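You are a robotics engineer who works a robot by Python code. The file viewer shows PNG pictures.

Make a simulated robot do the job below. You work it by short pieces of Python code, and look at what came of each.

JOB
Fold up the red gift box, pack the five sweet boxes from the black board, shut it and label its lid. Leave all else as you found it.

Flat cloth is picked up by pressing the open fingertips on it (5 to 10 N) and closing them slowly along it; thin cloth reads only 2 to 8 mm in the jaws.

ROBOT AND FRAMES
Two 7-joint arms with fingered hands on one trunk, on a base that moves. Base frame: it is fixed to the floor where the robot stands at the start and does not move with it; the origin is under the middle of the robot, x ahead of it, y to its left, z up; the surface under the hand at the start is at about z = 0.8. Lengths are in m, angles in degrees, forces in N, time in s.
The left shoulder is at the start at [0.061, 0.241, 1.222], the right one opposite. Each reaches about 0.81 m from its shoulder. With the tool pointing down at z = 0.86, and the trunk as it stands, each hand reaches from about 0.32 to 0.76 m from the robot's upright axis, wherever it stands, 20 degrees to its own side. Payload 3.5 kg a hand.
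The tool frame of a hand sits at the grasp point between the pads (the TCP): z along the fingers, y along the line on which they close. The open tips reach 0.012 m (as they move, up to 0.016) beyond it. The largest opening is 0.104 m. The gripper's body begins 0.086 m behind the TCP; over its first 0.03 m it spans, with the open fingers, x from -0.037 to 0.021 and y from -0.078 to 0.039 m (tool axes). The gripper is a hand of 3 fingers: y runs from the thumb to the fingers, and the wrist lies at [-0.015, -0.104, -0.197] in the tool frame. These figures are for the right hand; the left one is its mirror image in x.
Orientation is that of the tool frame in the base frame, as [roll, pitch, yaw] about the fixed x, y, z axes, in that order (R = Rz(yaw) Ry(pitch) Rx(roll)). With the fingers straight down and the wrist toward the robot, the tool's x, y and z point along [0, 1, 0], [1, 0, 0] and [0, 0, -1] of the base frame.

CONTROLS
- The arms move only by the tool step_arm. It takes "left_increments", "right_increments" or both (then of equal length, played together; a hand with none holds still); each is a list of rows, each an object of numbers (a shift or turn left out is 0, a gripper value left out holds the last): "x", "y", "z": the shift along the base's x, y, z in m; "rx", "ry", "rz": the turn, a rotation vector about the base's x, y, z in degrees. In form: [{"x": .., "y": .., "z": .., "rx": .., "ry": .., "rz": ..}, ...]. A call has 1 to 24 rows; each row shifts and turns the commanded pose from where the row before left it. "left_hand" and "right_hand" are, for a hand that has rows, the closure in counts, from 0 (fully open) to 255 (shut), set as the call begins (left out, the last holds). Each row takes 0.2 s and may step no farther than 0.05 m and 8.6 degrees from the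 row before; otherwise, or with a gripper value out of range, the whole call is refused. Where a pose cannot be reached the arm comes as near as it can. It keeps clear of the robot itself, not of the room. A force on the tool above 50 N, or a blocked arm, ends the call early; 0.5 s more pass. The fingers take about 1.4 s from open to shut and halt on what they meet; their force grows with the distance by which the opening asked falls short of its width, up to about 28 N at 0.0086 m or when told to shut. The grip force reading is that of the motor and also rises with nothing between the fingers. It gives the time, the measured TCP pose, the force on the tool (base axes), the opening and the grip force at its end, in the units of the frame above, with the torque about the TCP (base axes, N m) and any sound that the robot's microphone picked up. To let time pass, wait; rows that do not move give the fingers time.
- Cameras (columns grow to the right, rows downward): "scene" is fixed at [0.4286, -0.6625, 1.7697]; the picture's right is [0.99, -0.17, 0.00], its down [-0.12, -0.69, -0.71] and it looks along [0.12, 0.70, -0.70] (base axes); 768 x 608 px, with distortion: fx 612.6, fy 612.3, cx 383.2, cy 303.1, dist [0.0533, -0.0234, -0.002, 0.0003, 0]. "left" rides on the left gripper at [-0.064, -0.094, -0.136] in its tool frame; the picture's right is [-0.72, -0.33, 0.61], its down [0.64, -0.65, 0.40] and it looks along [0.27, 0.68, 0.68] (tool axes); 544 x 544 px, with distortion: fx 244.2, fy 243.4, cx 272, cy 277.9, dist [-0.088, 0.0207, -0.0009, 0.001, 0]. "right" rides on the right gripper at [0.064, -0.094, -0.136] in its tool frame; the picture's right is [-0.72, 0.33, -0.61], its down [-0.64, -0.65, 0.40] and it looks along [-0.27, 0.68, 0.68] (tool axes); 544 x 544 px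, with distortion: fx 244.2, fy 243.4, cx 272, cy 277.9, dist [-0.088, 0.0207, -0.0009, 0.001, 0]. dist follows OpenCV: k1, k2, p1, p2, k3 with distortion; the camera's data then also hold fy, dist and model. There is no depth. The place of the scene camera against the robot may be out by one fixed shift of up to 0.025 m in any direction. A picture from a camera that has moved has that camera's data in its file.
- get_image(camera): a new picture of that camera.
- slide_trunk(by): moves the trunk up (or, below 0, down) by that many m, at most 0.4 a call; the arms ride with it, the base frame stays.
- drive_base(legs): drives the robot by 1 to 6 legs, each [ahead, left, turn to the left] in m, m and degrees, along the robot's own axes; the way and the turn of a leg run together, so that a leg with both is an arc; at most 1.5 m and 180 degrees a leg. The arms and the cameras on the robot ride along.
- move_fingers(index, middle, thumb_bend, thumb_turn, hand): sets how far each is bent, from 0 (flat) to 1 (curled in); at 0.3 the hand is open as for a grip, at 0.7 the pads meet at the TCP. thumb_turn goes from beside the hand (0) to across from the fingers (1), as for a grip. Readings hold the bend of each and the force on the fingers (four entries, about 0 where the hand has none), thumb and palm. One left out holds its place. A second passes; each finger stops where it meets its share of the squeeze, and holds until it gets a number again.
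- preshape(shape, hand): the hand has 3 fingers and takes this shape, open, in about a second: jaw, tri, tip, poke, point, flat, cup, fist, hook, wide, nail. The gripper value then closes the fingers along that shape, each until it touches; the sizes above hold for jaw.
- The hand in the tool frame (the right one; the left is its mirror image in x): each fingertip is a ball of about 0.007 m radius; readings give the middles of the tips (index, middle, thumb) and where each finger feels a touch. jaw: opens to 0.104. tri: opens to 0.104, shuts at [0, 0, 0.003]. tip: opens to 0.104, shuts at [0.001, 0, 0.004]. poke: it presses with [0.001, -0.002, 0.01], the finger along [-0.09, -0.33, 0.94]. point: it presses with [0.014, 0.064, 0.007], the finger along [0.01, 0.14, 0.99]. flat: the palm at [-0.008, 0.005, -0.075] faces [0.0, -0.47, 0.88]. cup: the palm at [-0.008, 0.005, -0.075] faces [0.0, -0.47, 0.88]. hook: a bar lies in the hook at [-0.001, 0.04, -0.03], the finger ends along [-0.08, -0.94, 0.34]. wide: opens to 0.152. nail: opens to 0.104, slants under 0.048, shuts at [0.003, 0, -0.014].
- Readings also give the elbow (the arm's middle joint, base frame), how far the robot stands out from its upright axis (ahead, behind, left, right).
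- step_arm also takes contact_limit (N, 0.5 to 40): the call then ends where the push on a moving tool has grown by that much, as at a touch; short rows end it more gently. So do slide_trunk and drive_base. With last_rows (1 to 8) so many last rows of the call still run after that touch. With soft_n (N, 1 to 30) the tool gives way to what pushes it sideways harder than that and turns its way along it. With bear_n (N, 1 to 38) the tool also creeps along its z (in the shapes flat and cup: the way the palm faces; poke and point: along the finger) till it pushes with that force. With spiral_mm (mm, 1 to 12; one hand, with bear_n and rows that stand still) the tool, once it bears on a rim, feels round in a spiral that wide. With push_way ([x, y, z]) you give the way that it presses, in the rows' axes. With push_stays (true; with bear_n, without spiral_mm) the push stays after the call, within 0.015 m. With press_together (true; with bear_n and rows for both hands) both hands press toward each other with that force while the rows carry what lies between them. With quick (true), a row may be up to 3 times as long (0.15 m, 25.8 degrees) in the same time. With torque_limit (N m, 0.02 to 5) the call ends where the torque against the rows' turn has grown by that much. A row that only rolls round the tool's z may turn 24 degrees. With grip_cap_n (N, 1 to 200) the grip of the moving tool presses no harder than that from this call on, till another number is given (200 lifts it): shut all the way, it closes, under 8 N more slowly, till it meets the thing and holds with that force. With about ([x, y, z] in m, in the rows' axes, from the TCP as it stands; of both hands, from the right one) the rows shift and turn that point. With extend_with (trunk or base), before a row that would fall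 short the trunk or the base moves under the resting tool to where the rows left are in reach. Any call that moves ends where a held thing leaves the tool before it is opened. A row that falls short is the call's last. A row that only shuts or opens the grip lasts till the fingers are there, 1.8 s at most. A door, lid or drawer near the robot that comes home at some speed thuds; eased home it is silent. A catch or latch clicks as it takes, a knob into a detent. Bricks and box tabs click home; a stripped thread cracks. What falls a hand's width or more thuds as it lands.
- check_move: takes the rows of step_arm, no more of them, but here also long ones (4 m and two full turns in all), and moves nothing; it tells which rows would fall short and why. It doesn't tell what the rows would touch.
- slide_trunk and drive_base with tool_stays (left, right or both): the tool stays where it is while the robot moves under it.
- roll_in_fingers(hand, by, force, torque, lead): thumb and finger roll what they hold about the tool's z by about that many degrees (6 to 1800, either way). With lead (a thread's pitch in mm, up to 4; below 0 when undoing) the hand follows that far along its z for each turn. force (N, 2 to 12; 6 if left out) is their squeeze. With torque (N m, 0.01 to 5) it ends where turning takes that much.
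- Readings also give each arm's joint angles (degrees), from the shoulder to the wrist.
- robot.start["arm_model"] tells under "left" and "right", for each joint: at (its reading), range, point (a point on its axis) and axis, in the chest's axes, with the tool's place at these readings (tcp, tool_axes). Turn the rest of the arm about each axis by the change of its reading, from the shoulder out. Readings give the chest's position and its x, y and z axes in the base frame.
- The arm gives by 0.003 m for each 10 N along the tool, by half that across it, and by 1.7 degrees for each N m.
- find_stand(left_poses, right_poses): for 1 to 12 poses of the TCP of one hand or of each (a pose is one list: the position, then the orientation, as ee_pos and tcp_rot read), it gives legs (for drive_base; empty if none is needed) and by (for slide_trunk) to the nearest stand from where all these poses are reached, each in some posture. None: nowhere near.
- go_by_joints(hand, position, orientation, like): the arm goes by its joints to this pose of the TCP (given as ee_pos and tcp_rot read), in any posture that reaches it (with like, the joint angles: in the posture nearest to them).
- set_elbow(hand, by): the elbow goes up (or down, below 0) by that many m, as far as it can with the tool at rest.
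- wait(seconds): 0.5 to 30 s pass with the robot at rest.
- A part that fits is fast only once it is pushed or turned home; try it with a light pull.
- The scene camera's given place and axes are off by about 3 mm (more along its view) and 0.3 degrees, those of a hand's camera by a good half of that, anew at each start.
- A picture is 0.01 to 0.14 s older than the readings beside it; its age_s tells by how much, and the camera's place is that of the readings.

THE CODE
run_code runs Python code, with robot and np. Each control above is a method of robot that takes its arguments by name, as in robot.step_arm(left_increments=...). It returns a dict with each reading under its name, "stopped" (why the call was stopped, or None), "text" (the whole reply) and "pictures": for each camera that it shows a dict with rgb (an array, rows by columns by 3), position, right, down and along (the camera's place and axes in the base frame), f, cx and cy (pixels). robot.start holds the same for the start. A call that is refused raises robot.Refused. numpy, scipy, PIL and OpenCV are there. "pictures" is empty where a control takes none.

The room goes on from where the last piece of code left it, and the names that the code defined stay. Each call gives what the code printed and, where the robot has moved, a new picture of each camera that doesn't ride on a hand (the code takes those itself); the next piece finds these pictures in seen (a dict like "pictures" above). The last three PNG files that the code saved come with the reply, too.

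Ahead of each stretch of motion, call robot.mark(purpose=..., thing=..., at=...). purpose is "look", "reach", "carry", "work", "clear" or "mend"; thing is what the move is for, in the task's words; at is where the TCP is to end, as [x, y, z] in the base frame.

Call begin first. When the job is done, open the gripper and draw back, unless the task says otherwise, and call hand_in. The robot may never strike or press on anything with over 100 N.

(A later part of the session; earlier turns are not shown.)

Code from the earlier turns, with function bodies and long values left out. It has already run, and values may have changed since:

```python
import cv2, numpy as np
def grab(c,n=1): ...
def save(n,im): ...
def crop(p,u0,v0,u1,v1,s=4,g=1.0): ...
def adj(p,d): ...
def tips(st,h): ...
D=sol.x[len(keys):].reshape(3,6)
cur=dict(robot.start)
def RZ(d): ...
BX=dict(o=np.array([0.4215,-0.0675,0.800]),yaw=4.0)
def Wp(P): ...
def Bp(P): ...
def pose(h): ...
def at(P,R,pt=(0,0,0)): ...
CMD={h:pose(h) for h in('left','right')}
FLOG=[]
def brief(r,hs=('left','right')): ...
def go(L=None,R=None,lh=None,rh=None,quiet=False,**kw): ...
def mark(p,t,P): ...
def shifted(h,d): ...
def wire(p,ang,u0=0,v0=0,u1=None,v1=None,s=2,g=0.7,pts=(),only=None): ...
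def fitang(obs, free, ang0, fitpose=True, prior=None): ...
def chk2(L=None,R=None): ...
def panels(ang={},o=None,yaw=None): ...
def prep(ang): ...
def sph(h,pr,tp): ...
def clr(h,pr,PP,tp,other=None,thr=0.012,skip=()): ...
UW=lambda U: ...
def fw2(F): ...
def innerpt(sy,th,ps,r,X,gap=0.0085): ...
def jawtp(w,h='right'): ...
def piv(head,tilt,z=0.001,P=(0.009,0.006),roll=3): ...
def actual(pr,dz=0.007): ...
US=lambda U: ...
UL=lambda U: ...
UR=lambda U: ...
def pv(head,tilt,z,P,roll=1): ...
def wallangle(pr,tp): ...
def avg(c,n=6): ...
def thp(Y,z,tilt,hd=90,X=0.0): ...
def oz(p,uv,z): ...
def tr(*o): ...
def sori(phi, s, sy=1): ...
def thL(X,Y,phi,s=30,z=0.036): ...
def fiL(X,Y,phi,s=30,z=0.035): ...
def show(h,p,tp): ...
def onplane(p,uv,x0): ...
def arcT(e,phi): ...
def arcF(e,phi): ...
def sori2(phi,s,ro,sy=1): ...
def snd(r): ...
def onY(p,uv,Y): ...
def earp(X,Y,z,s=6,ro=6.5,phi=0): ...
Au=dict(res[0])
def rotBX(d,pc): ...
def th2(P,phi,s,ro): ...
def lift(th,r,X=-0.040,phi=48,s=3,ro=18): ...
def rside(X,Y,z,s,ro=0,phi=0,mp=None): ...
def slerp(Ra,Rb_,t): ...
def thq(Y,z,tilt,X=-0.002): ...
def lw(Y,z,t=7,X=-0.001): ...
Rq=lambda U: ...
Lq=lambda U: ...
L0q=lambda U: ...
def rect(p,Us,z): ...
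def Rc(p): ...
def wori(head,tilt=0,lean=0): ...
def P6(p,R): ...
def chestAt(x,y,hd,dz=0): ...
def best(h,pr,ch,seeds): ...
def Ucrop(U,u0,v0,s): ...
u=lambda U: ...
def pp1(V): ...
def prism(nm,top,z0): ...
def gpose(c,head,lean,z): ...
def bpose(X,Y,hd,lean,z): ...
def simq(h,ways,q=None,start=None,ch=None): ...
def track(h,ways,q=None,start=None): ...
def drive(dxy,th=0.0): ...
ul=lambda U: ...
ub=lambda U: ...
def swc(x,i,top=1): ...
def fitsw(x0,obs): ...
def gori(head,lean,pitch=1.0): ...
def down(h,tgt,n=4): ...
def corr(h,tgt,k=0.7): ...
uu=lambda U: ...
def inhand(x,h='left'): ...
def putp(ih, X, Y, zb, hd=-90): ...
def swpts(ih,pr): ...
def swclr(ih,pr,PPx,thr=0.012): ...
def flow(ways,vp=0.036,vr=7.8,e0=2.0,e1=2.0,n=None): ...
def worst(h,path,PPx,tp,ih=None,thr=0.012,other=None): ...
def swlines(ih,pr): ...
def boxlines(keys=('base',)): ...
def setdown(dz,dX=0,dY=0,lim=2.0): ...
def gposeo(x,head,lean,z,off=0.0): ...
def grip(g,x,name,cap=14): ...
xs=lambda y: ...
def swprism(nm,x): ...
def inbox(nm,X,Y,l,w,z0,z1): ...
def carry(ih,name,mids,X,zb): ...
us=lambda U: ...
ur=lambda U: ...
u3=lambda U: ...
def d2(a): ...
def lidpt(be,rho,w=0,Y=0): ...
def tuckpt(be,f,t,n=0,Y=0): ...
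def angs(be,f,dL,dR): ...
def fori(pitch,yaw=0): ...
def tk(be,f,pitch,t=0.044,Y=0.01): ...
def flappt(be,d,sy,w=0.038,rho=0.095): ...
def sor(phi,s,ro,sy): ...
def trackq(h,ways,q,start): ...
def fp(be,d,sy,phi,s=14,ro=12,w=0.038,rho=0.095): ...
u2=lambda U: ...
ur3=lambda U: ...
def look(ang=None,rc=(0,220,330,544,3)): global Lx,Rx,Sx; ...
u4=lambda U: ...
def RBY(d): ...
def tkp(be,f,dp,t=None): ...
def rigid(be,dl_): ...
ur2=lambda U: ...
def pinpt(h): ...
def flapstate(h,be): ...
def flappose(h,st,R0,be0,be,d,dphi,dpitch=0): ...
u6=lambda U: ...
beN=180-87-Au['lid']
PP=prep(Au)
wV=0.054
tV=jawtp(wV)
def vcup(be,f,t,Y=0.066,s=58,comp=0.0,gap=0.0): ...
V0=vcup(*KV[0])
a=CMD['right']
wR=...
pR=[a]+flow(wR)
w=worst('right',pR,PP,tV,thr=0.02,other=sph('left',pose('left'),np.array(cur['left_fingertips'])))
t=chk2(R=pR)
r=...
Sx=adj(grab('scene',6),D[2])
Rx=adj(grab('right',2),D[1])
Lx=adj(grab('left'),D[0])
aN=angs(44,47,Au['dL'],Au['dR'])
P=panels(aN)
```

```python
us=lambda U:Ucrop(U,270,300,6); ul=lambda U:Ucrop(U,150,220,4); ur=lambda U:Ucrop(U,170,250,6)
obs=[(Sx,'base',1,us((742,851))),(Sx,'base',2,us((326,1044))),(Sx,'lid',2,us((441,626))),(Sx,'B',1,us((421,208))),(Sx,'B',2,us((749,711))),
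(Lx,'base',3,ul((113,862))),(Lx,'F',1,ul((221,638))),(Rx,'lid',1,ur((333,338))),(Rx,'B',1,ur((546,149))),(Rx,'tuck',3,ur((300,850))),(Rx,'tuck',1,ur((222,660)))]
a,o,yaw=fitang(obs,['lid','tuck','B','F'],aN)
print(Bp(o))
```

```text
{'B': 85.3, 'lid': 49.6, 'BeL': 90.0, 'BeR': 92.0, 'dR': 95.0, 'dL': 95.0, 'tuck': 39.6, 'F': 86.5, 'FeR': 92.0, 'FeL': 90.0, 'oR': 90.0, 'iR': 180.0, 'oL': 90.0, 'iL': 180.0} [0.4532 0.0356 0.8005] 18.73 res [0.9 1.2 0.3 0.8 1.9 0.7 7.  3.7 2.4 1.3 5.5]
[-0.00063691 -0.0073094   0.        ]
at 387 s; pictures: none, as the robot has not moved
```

```python
obs=[(Sx,'base',1,us((742,851))),(Sx,'base',2,us((326,1044))),(Sx,'lid',2,us((441,626))),(Sx,'B',1,us((421,208))),(Sx,'B',2,us((749,711))),
(Lx,'base',3,ul((113,862))),(Rx,'lid',1,ur((333,338))),(Rx,'B',1,ur((546,149))),(Rx,'tuck',3,ur((300,850))),(Sx,'F',2,us((300,925)))]
a,o,yaw=fitang(obs,['lid','tuck','B'],aN)
print(Bp(o))
BX['o']=o; BX['yaw']=yaw
save('s.png',wire(Sx,a,270,300,420,490,6)); save('l.png',wire(Lx,a,150,220,400,500,4)); save('r.png',wire(Rx,a,170,250,330,420,6))
print([Bp(t).round(4) for t in tips(cur,'left')],[Bp(t).round(4) for t in tips(cur,'right')])
```

```text
{'B': 85.0, 'lid': 49.7, 'BeL': 90.0, 'BeR': 92.0, 'dR': 95.0, 'dL': 95.0, 'tuck': 42.7, 'F': 88.0, 'FeR': 92.0, 'FeL': 90.0, 'oR': 90.0, 'iR': 180.0, 'oL': 90.0, 'iL': 180.0} [0.4533 0.036  0.8005] 18.62 res [1.1 1.3 0.2 0.5 2.  1.6 2.3 2.4 1.5 0.8]
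[-0.00038719 -0.00689929  0.        ]
[array([-0.0189,  0.1152,  0.1076]), array([-0.0247,  0.1162,  0.0908]), array([-0.0262,  0.1018,  0.0983])] [array([0.0041, 0.0772, 0.1713]), array([0.0023, 0.0634, 0.1629]), array([-0.0631,  0.0704,  0.1846])]
at 387 s; pictures: s.png, l.png, r.png
```

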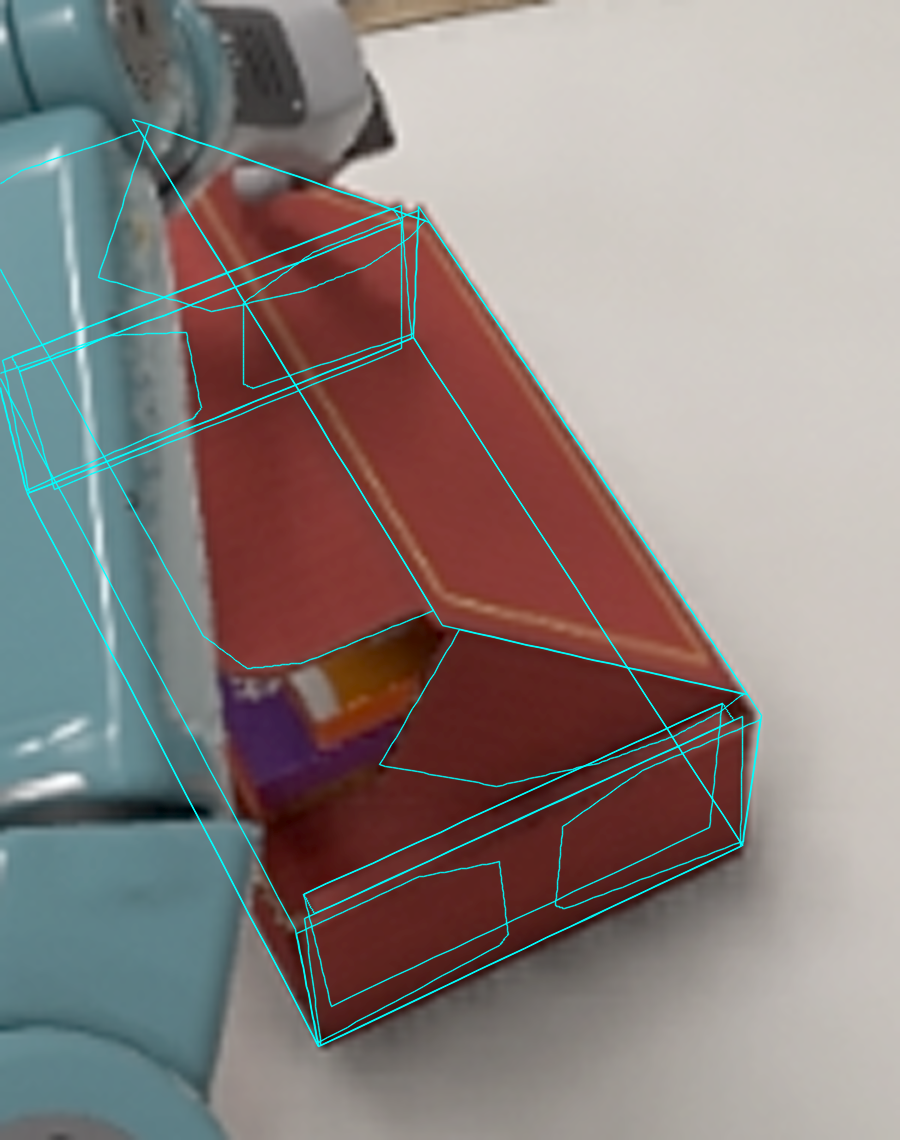

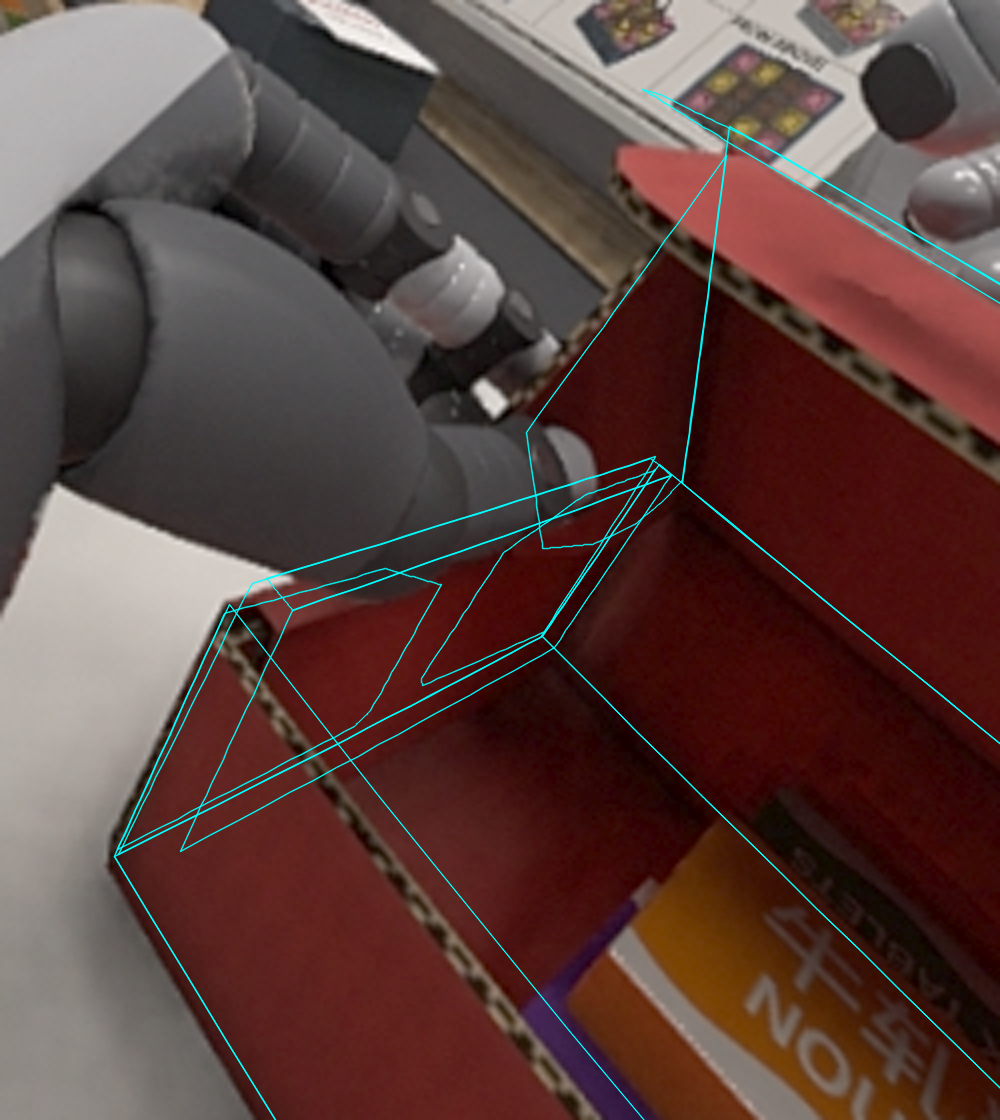

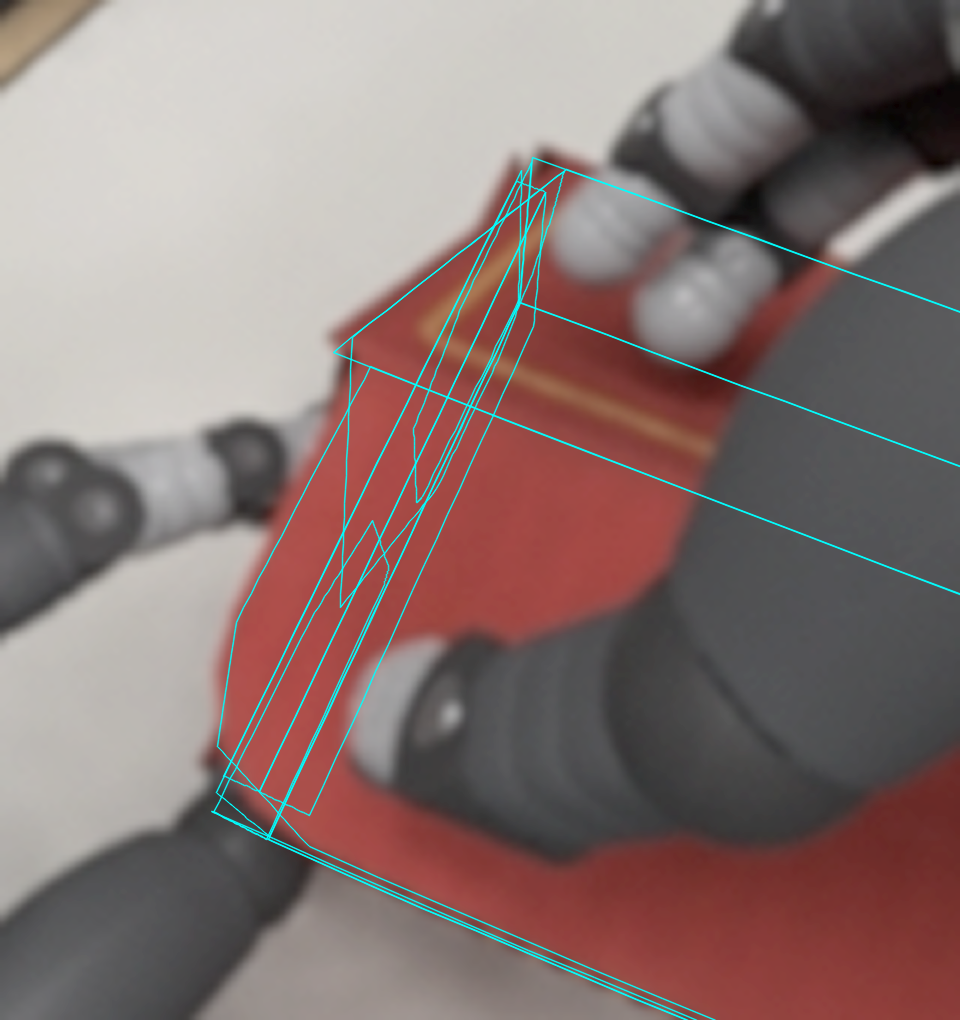

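```python
print(cur['left_shape'],cur['left_bend'],cur['left_width'],cur['right_shape'],cur['right_bend'])
print([ (f[1],np.round(f[2],2).tolist(),np.round(f[3],4).tolist(),f[4]) for f in FLOG if f[0]=='left'][-12:])
Rl=CMD['left'][1]; print(RZ(-BX['yaw'])@Rl, Bp(CMD['left'][0]))
V0=vcup(44.5,47,0.041,Y=0.072); print(Bp(V0[0]),Bp(CMD['right'][0]),show('right',V0,tV))
```

```text
wide [0.7, 0.71, 0.68, 1.0] 0.0001 jaw [0.49, 0.49, 0.49, 1.0]
[('wide', [0.54, 0.54, 0.53, 1.0], [[-0.0064, 0.028, 0.0048], [0.0111, 0.0282, 0.0035], [0.0002, -0.029, 0.0031]], 0.042), ('wide', [0.6, 0.6, 0.6, 1.0], [[-0.0065, 0.0195, 0.0037], [0.0113, 0.0198, 0.0034], [-0.0004, -0.0215, 0.0026]], 0.0258), ('wide', [0.67, 0.69, 0.66, 1.0], [[-0.0055, 0.01, 0.0038], [0.0107, 0.0082, 0.0034], [0.0005, -0.0122, 0.0035]], 0.006), ('wide', [0.7, 0.71, 0.68, 1.0], [[-0.0087, 0.0037, 0.0044], [0.0099, 0.0023, 0.0034], [-0.0013, -0.0095, 0.003]], 0.0), ('wide', [0.7, 0.71, 0.68, 1.0], [[-0.008, 0.0026, 0.0039], [0.0099, 0.0023, 0.0034], [-0.0013, -0.0095, 0.003]], 0.0), ('wide', [0.7, 0.71, 0.68, 1.0], [[-0.0051, 0.0056, 0.0035], [0.0099, 0.0023, 0.0034], [-0.0015, -0.0079, 0.0029]], 0.0), ('wide', [0.7, 0.71, 0.68, 1.0], [[-0.0051, 0.0056, 0.0035], [0.0107, 0.0038, 0.0043], [0.0009, -0.0079, 0.0022]], 0.0), ('wide', [0.69, 0.71, 0.69, 1.0], [[-0.0064, 0.007, 0.0042], [0.0107, 0.0037, 0.0025], [0.0013, -0.0084, 0.0027]], 0.0), ('wide', [0.68, 0.71, 0.68, 1.0], [[-0.007, 0.008, 0.0048], [0.0117, 0.0037, 0.0041], [-0.0001, -0.0107, 0.0032]], 0.0005), ('wide', [0.67, 0.71, 0.68, 1.0], [[-0.007, 0.0088, 0.0052], [0.0112, 0.0031, 0.0039], [0.0017, -0.0106, 0.0033]], 0.0009), ('wide', [0.67, 0.71, 0.68, 1.0], [[-0.007, 0.0088, 0.0052], [0.011, 0.0019, 0.0026], [0.0001, -0.01, 0.0025]], 0.0004), ('wide', [0.68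, 0.71, 0.68, 1.0], [[-0.0067, 0.0076, 0.0051], [0.011, 0.0019, 0.0026], [0.001, -0.0098, 0.0027]], 0.0003)]
[[-0.17511445  0.33656434  0.92523477]
 [ 0.29218695  0.91518355 -0.27760738]
 [-0.94019238  0.22172846 -0.25860157]] [-0.02540707  0.11237064  0.10128773]
[-0.02895629  0.07041024  0.16244586] [-0.02769954  0.07089312  0.17647901] [[0.004, 0.078, 0.156], [0.003, 0.063, 0.147], [-0.064, 0.072, 0.167]]
at 387 s; pictures: none, as the robot has not moved
```

```python
V0=vcup(45.2,47,0.041,Y=0.072)
aN=angs(45,47,95,95); PP=prep(aN)
wB=0.104; tB=jawtp(wB,'left')
RB=sori(-30,30,1)
def bpose(X,Y=0.075,z=0.043,R=RB): # mean of the two finger tips at (X,Y,z)
    return at([X,Y,z],R,tB[:2].mean(0))
BK=bpose(0.088)
print(show('left',BK,tB),Bp(BK[0]))
L0=CMD['left']
WL=[L0,(Wp([-0.060,0.130,0.107]),L0[1]),at([-0.066,0.175,0.10],sori(48,14,1)),at([-0.008,0.185,0.065],sori(5,22,1)),at([0.042,0.14,0.047],sori(-24,29,1)),BK]
pL=flow(WL,vp=0.03,vr=7.5,e0=3,e1=3); print(len(pL))
oth=sph('right',V0,tV)
for i,p in enumerate(pL):
    t=(i+1)*0.2-0.25
    for w in {min(wB,max(0,(t+0.25)*0.11)),wB if i>3 else min(wB,max(0,(t+0.25)*0.11))}:
        print(i,round(w,3),Bp(p[0]).round(3),clr('left',p,PP,jawtp(w,'left'),oth,0.012))
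print(chk2(L=pL))
simq('left',WL[1:])
```

```text
[[0.086, 0.071, 0.05], [0.09, 0.079, 0.036], [-0.015, 0.134, 0.046]] [0.03801155 0.10641747 0.04716506]
19
0 0.022 [-0.03   0.114  0.102] {'thb-dL': -2}
1 0.044 [-0.043  0.12   0.105] {'thb-dL': 7}
2 0.066 [-0.063  0.134  0.107] {}
3 0.088 [-0.067  0.15   0.105] {}
4 0.104 [-0.068  0.162  0.103] {}
5 0.104 [-0.067  0.172  0.101] {}
6 0.104 [-0.063  0.179  0.098] {}
7 0.104 [-0.056  0.184  0.092] {}
8 0.104 [-0.046  0.187  0.086] {}
9 0.104 [-0.035  0.188  0.079] {}
10 0.104 [-0.023  0.188  0.073] {}
11 0.104 [-0.011  0.186  0.067] {}
12 0.104 [0.001 0.181 0.061] {}
13 0.104 [0.015 0.172 0.056] {}
14 0.104 [0.029 0.16  0.051] {}
15 0.104 [0.04  0.145 0.047] {'idx-B': 11, 'idx-BeL': 11}
16 0.104 [0.042 0.126 0.047] {'idx-B': 9, 'idx-BeL': 10, 'idx-lid': 10, 'idx-dL': 12}
17 0.104 [0.039 0.111 0.047] {'idxP-B': 8, 'idx-B': 6, 'mid-B': 11, 'idxP-BeL': 9, 'idx-BeL': 9, 'idxP-lid': 9, 'idx-lid': 6, 'idxP-dL': 10, 'idx-dL': 8, 'idxP-oL': 11, 'idx-oL': 11}
18 0.104 [0.038 0.106 0.047] {'idxP-B': 7, 'idx-B': 5, 'mid-B': 10, 'idxP-BeL': 9, 'idx-BeL': 9, 'thb-FeL': 9, 'idxP-lid': 7, 'idx-lid': 5, 'idxP-dL': 8, 'idx-dL': 8, 'idxP-oL': 11, 'idx-oL': 11, 'thb-oL': 9}
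every row is in reach
left fingertips at the last pose, as now bent (base frame): [[0.46, 0.141, 0.851], [0.458, 0.151, 0.836], [0.445, 0.148, 0.846]]
[-0.06   0.13   0.107] q [ -4.   9. -53. 109. -88. -79. 154.] err 0.0 elbowB [-0.42  0.33  0.12]
[-0.066  0.175  0.1  ] q [ -9.  36. -48. 125. -67. -58. 166.] err 0.0 elbowB [-0.42  0.47  0.17]
[-0.008  0.185  0.065] q [ 10.  53. -41. 105. -52.   1. 170.] err 0.0001 elbowB [-0.33  0.53  0.23]
[0.042 0.14  0.047] q [ 39.  39. -52.  73. -55.  41. 163.] err 0.0 elbowB [-0.22  0.46  0.22]
[0.038 0.106 0.047] q [ 44.  34. -55.  68. -58.  45. 163.] err 0.0 elbowB [-0.2   0.44  0.22]
at 387 s; pictures: scene
```

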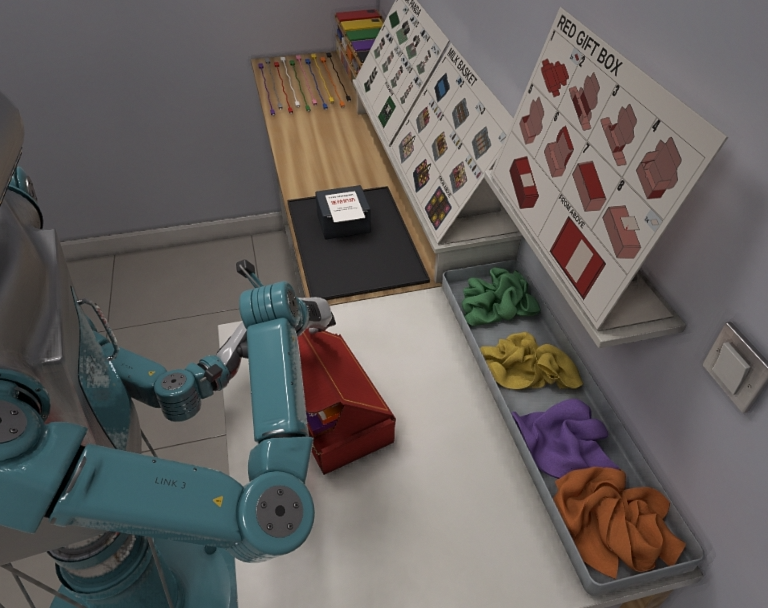

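```python
mark('reach','lid of the gift box',V0[0])
r=go(R=flow([CMD['right'],V0],n=3,e0=1,e1=1.5),grip_cap_n=200)
mark('reach','back wall of the gift box, to steady it',BK[0])
r=go(L=pL,lh=255*(1-wB/0.152),grip_cap_n=200)
brief(r,['right'])
look(aN)
```

```text
right joints allow a turn about the tool's z of: [120.0, -210.0]
R B [-0.0278  0.0696  0.1659] rot [-166.0, -31.2, 101.2] F [0.9, 1.5, 2.5] w 0.054 gf 0.1 ff [0.0, 2.7, 0.0, 0.0, 0.1, 0.1] q [ 60  23 -64 113  44 -76  84]
   tipsB [[0.0053, 0.0765, 0.1584], [0.0049, 0.0627, 0.1495], [-0.0621, 0.0708, 0.1707]] bend [0.49, 0.49, 0.49, 1.0] cmd-meas [-0.0003  0.0008 -0.0022]
left joints allow a turn about the tool's z of: [30.0, -10.0]
L B [0.038  0.105  0.0453] rot [-179.7, 60.2, 78.8] F [-0.1, 1.8, 0.8] w 0.103 gf 0.0 ff [0.1, 0.1, 0.1, 0.1, 1.7, 0.0] q [ 51  36 -70  68 -42  39 156]
   tipsB [[0.0859, 0.0718, 0.0493], [0.0905, 0.0777, 0.0342], [-0.0141, 0.1352, 0.045]] bend [0.31, 0.3, 0.22, 0.98] cmd-meas [-0.0004  0.0013  0.0019]
left joints allow a turn about the tool's z of: [30.0, -10.0]
R B [-0.0279  0.0713  0.1645] rot [-165.7, -31.2, 101.1] F [-0.2, -0.6, 1.0] w 0.0539 gf 0.1 ff [0.0, 0.0, 0.1, 0.1, 1.1, 0.0] q [ 60  23 -64 112  44 -76  84]
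   tipsB [[0.0051, 0.0783, 0.1569], [0.0031, 0.0646, 0.1488], [-0.0622, 0.0725, 0.1694]] bend [0.49, 0.49, 0.5, 1.0] cmd-meas [ 0.0004 -0.0008 -0.0008]
at 392 s; pictures: scene, s.png, l.png, r.png
```

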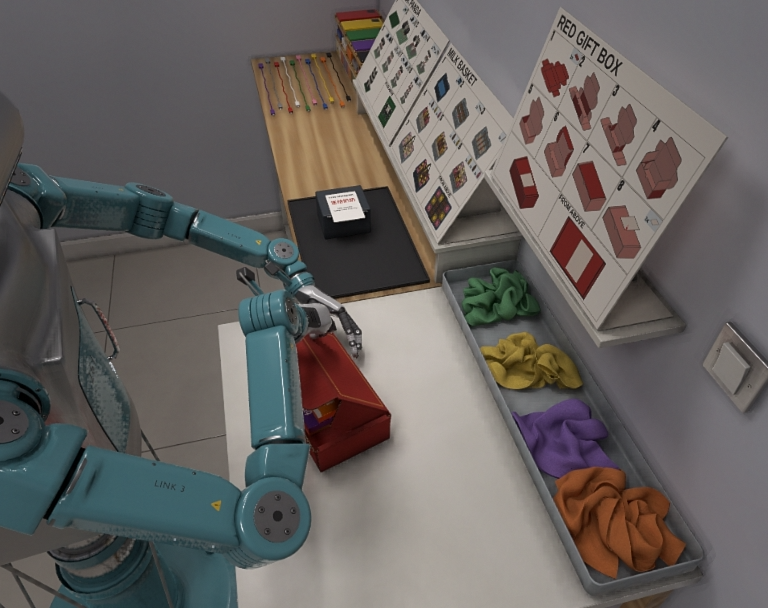

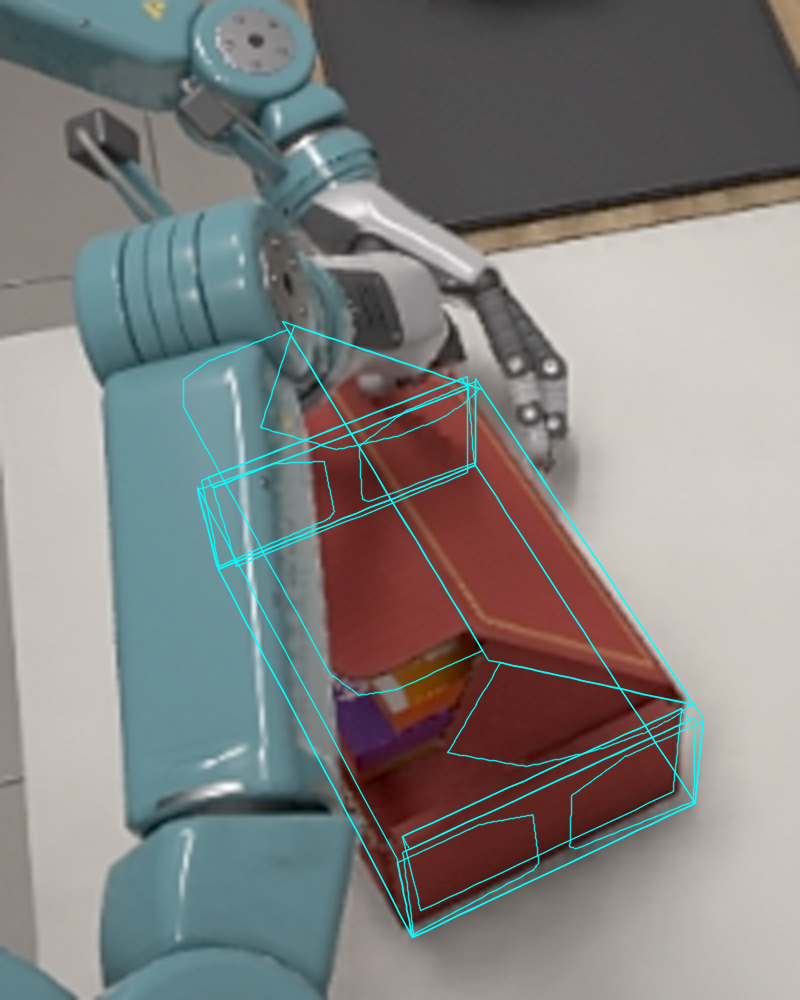

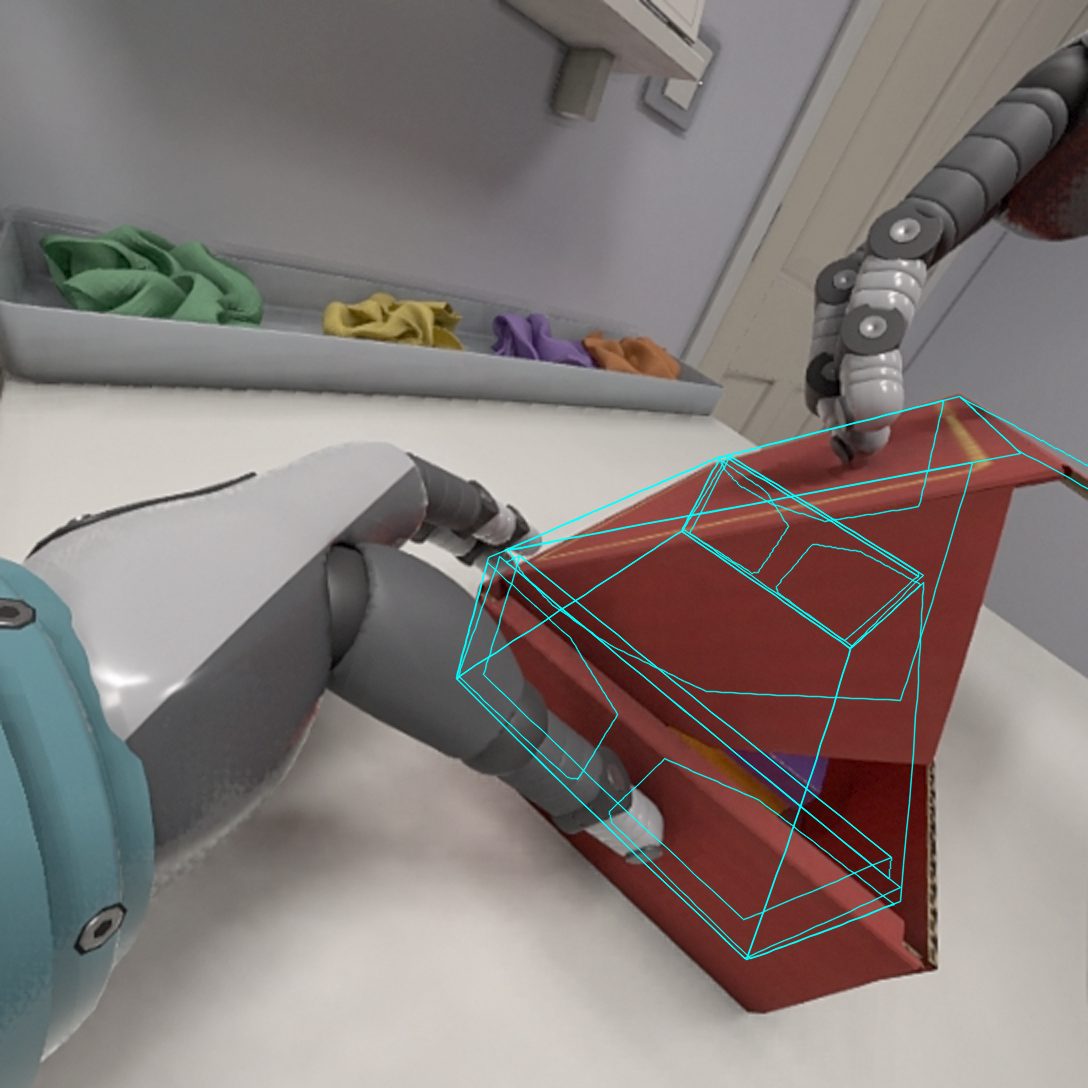

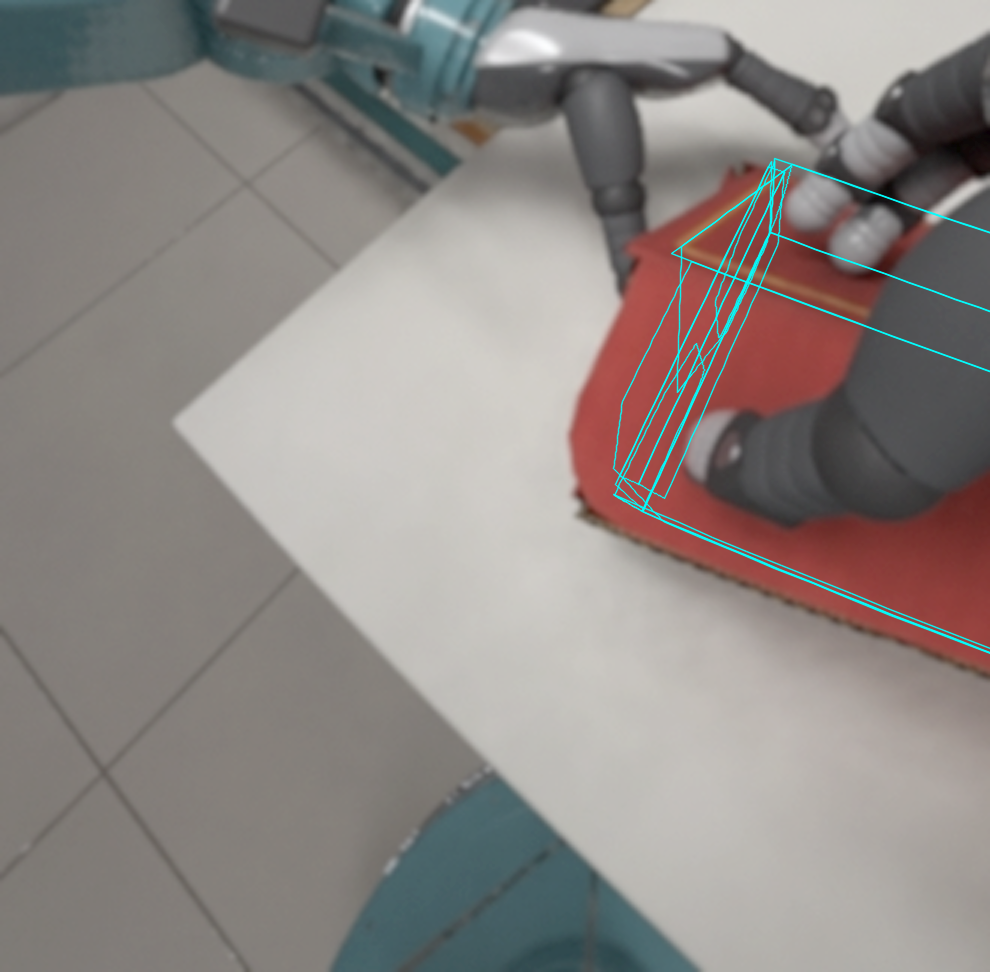

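```python
save('s.png',crop(Sx,270,300,420,490,6,0.7)); save('l.png',crop(Lx,224,180,544,520,3,0.6)); save('r.png',crop(Rx,170,250,330,420,6,0.8))
```

```text
at 392 s; pictures: s.png, l.png, r.png
```

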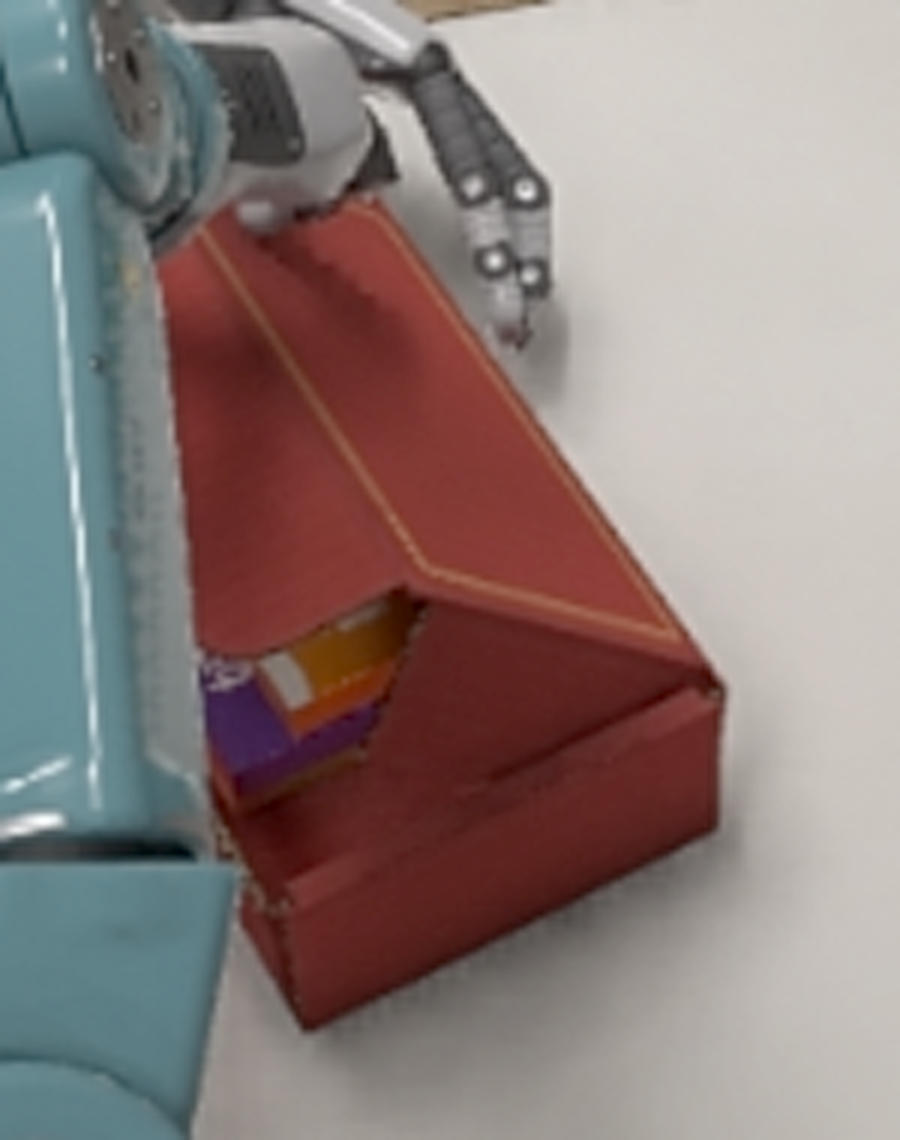

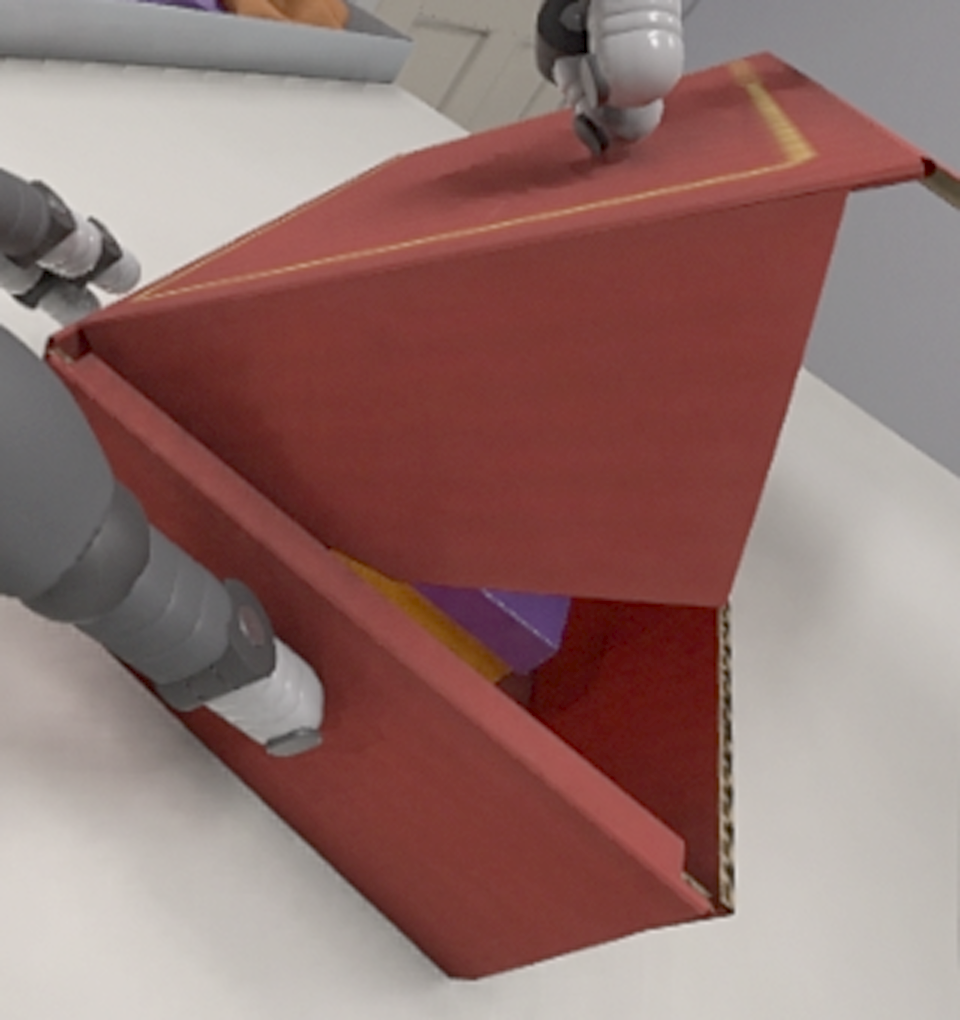

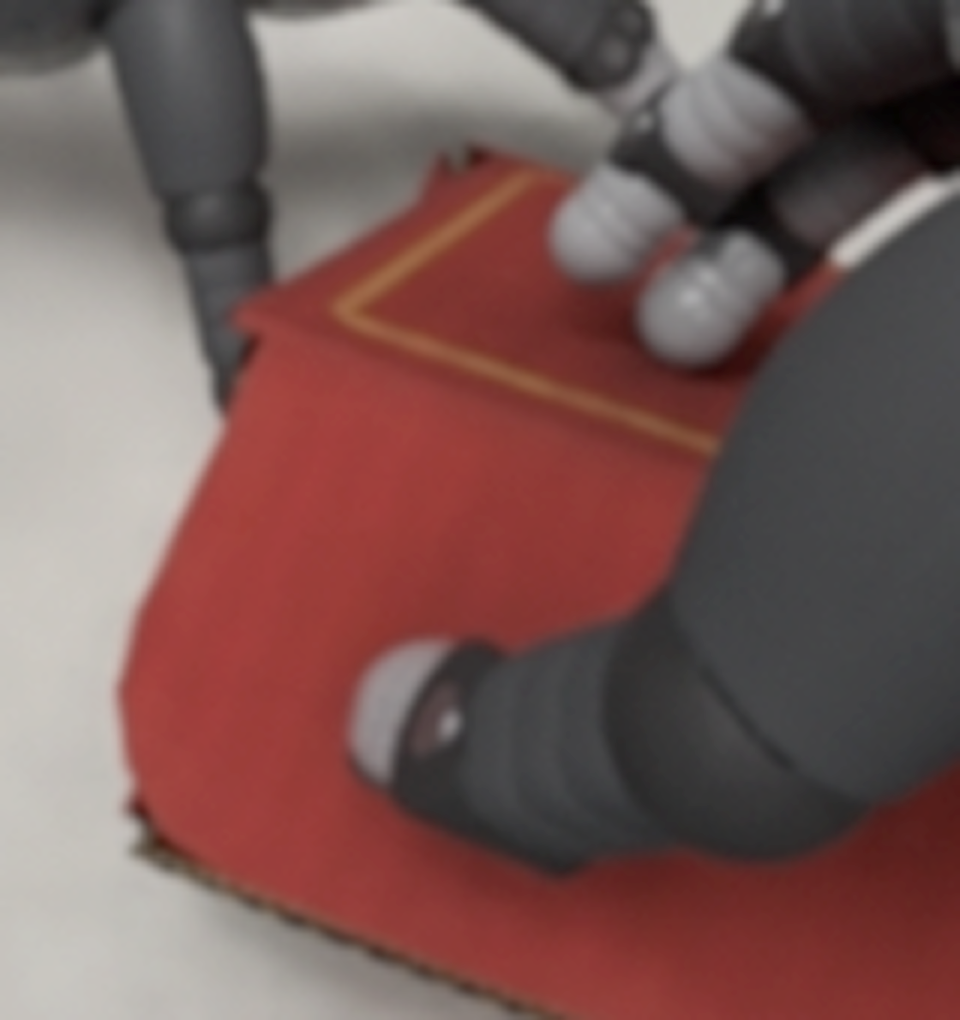

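```python
ul=lambda U:Ucrop(U,224,180,3)
obs=[(Sx,'base',1,us((716,827))),(Sx,'base',2,us((308,1028))),(Sx,'lid',2,us((422,598))),(Sx,'B',1,us((376,197))),(Sx,'B',2,us((722,687))),(Sx,'F',2,us((284,908))),
(Lx,'base',3,ul((463,977))),(Lx,'F',1,ul((728,912))),(Lx,'B',1,ul((50,345))),(Lx,'lid',1,ul((924,170))),(Lx,'lid',2,ul((768,53))),(Lx,'dL',5,ul((726,607))),(Lx,'dL',6,ul((848,192))),
(Rx,'lid',1,ur((236,320))),(Rx,'B',1,ur((478,148))),(Rx,'F',1,ur((138,848))),(Rx,'tuck',2,ur((135,785)))]
a,o,yaw=fitang(obs,['lid','tuck','B','dL','F'],aN)
print(Bp(o))
BX['o']=o; BX['yaw']=yaw
save('s.png',wire(Sx,a,270,300,420,490,6)); save('l.png',wire(Lx,a,224,180,544,520,3)); save('r.png',wire(Rx,a,170,250,330,420,6))
print([Bp(t).round(4) for t in tips(cur,'left')],[Bp(t).round(4) for t in tips(cur,'right')])
```

```text
{'B': 85.3, 'lid': 49.0, 'BeL': 90.0, 'BeR': 92.0, 'dR': 95.0, 'dL': 84.8, 'tuck': 56.4, 'F': 87.6, 'FeR': 92.0, 'FeL': 90.0, 'oR': 90.0, 'iR': 180.0, 'oL': 90.0, 'iL': 180.0} [0.4447 0.044  0.8005] 20.23 res [1.6 1.5 0.6 0.9 1.6 1.7 2.6 2.7 3.6 3.4 0.6 2.2 2.2 2.4 2.4 0.7 1.6]
[-0.00566336  0.01032995  0.        ]
[array([0.0932, 0.0588, 0.0493]), array([0.098 , 0.0647, 0.0342]), array([-0.0049,  0.125 ,  0.045 ])] [array([0.0127, 0.0677, 0.1569]), array([0.0103, 0.054 , 0.1488]), array([-0.0548,  0.0637,  0.1694])]
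at 392 s; pictures: s.png, l.png, r.png
```

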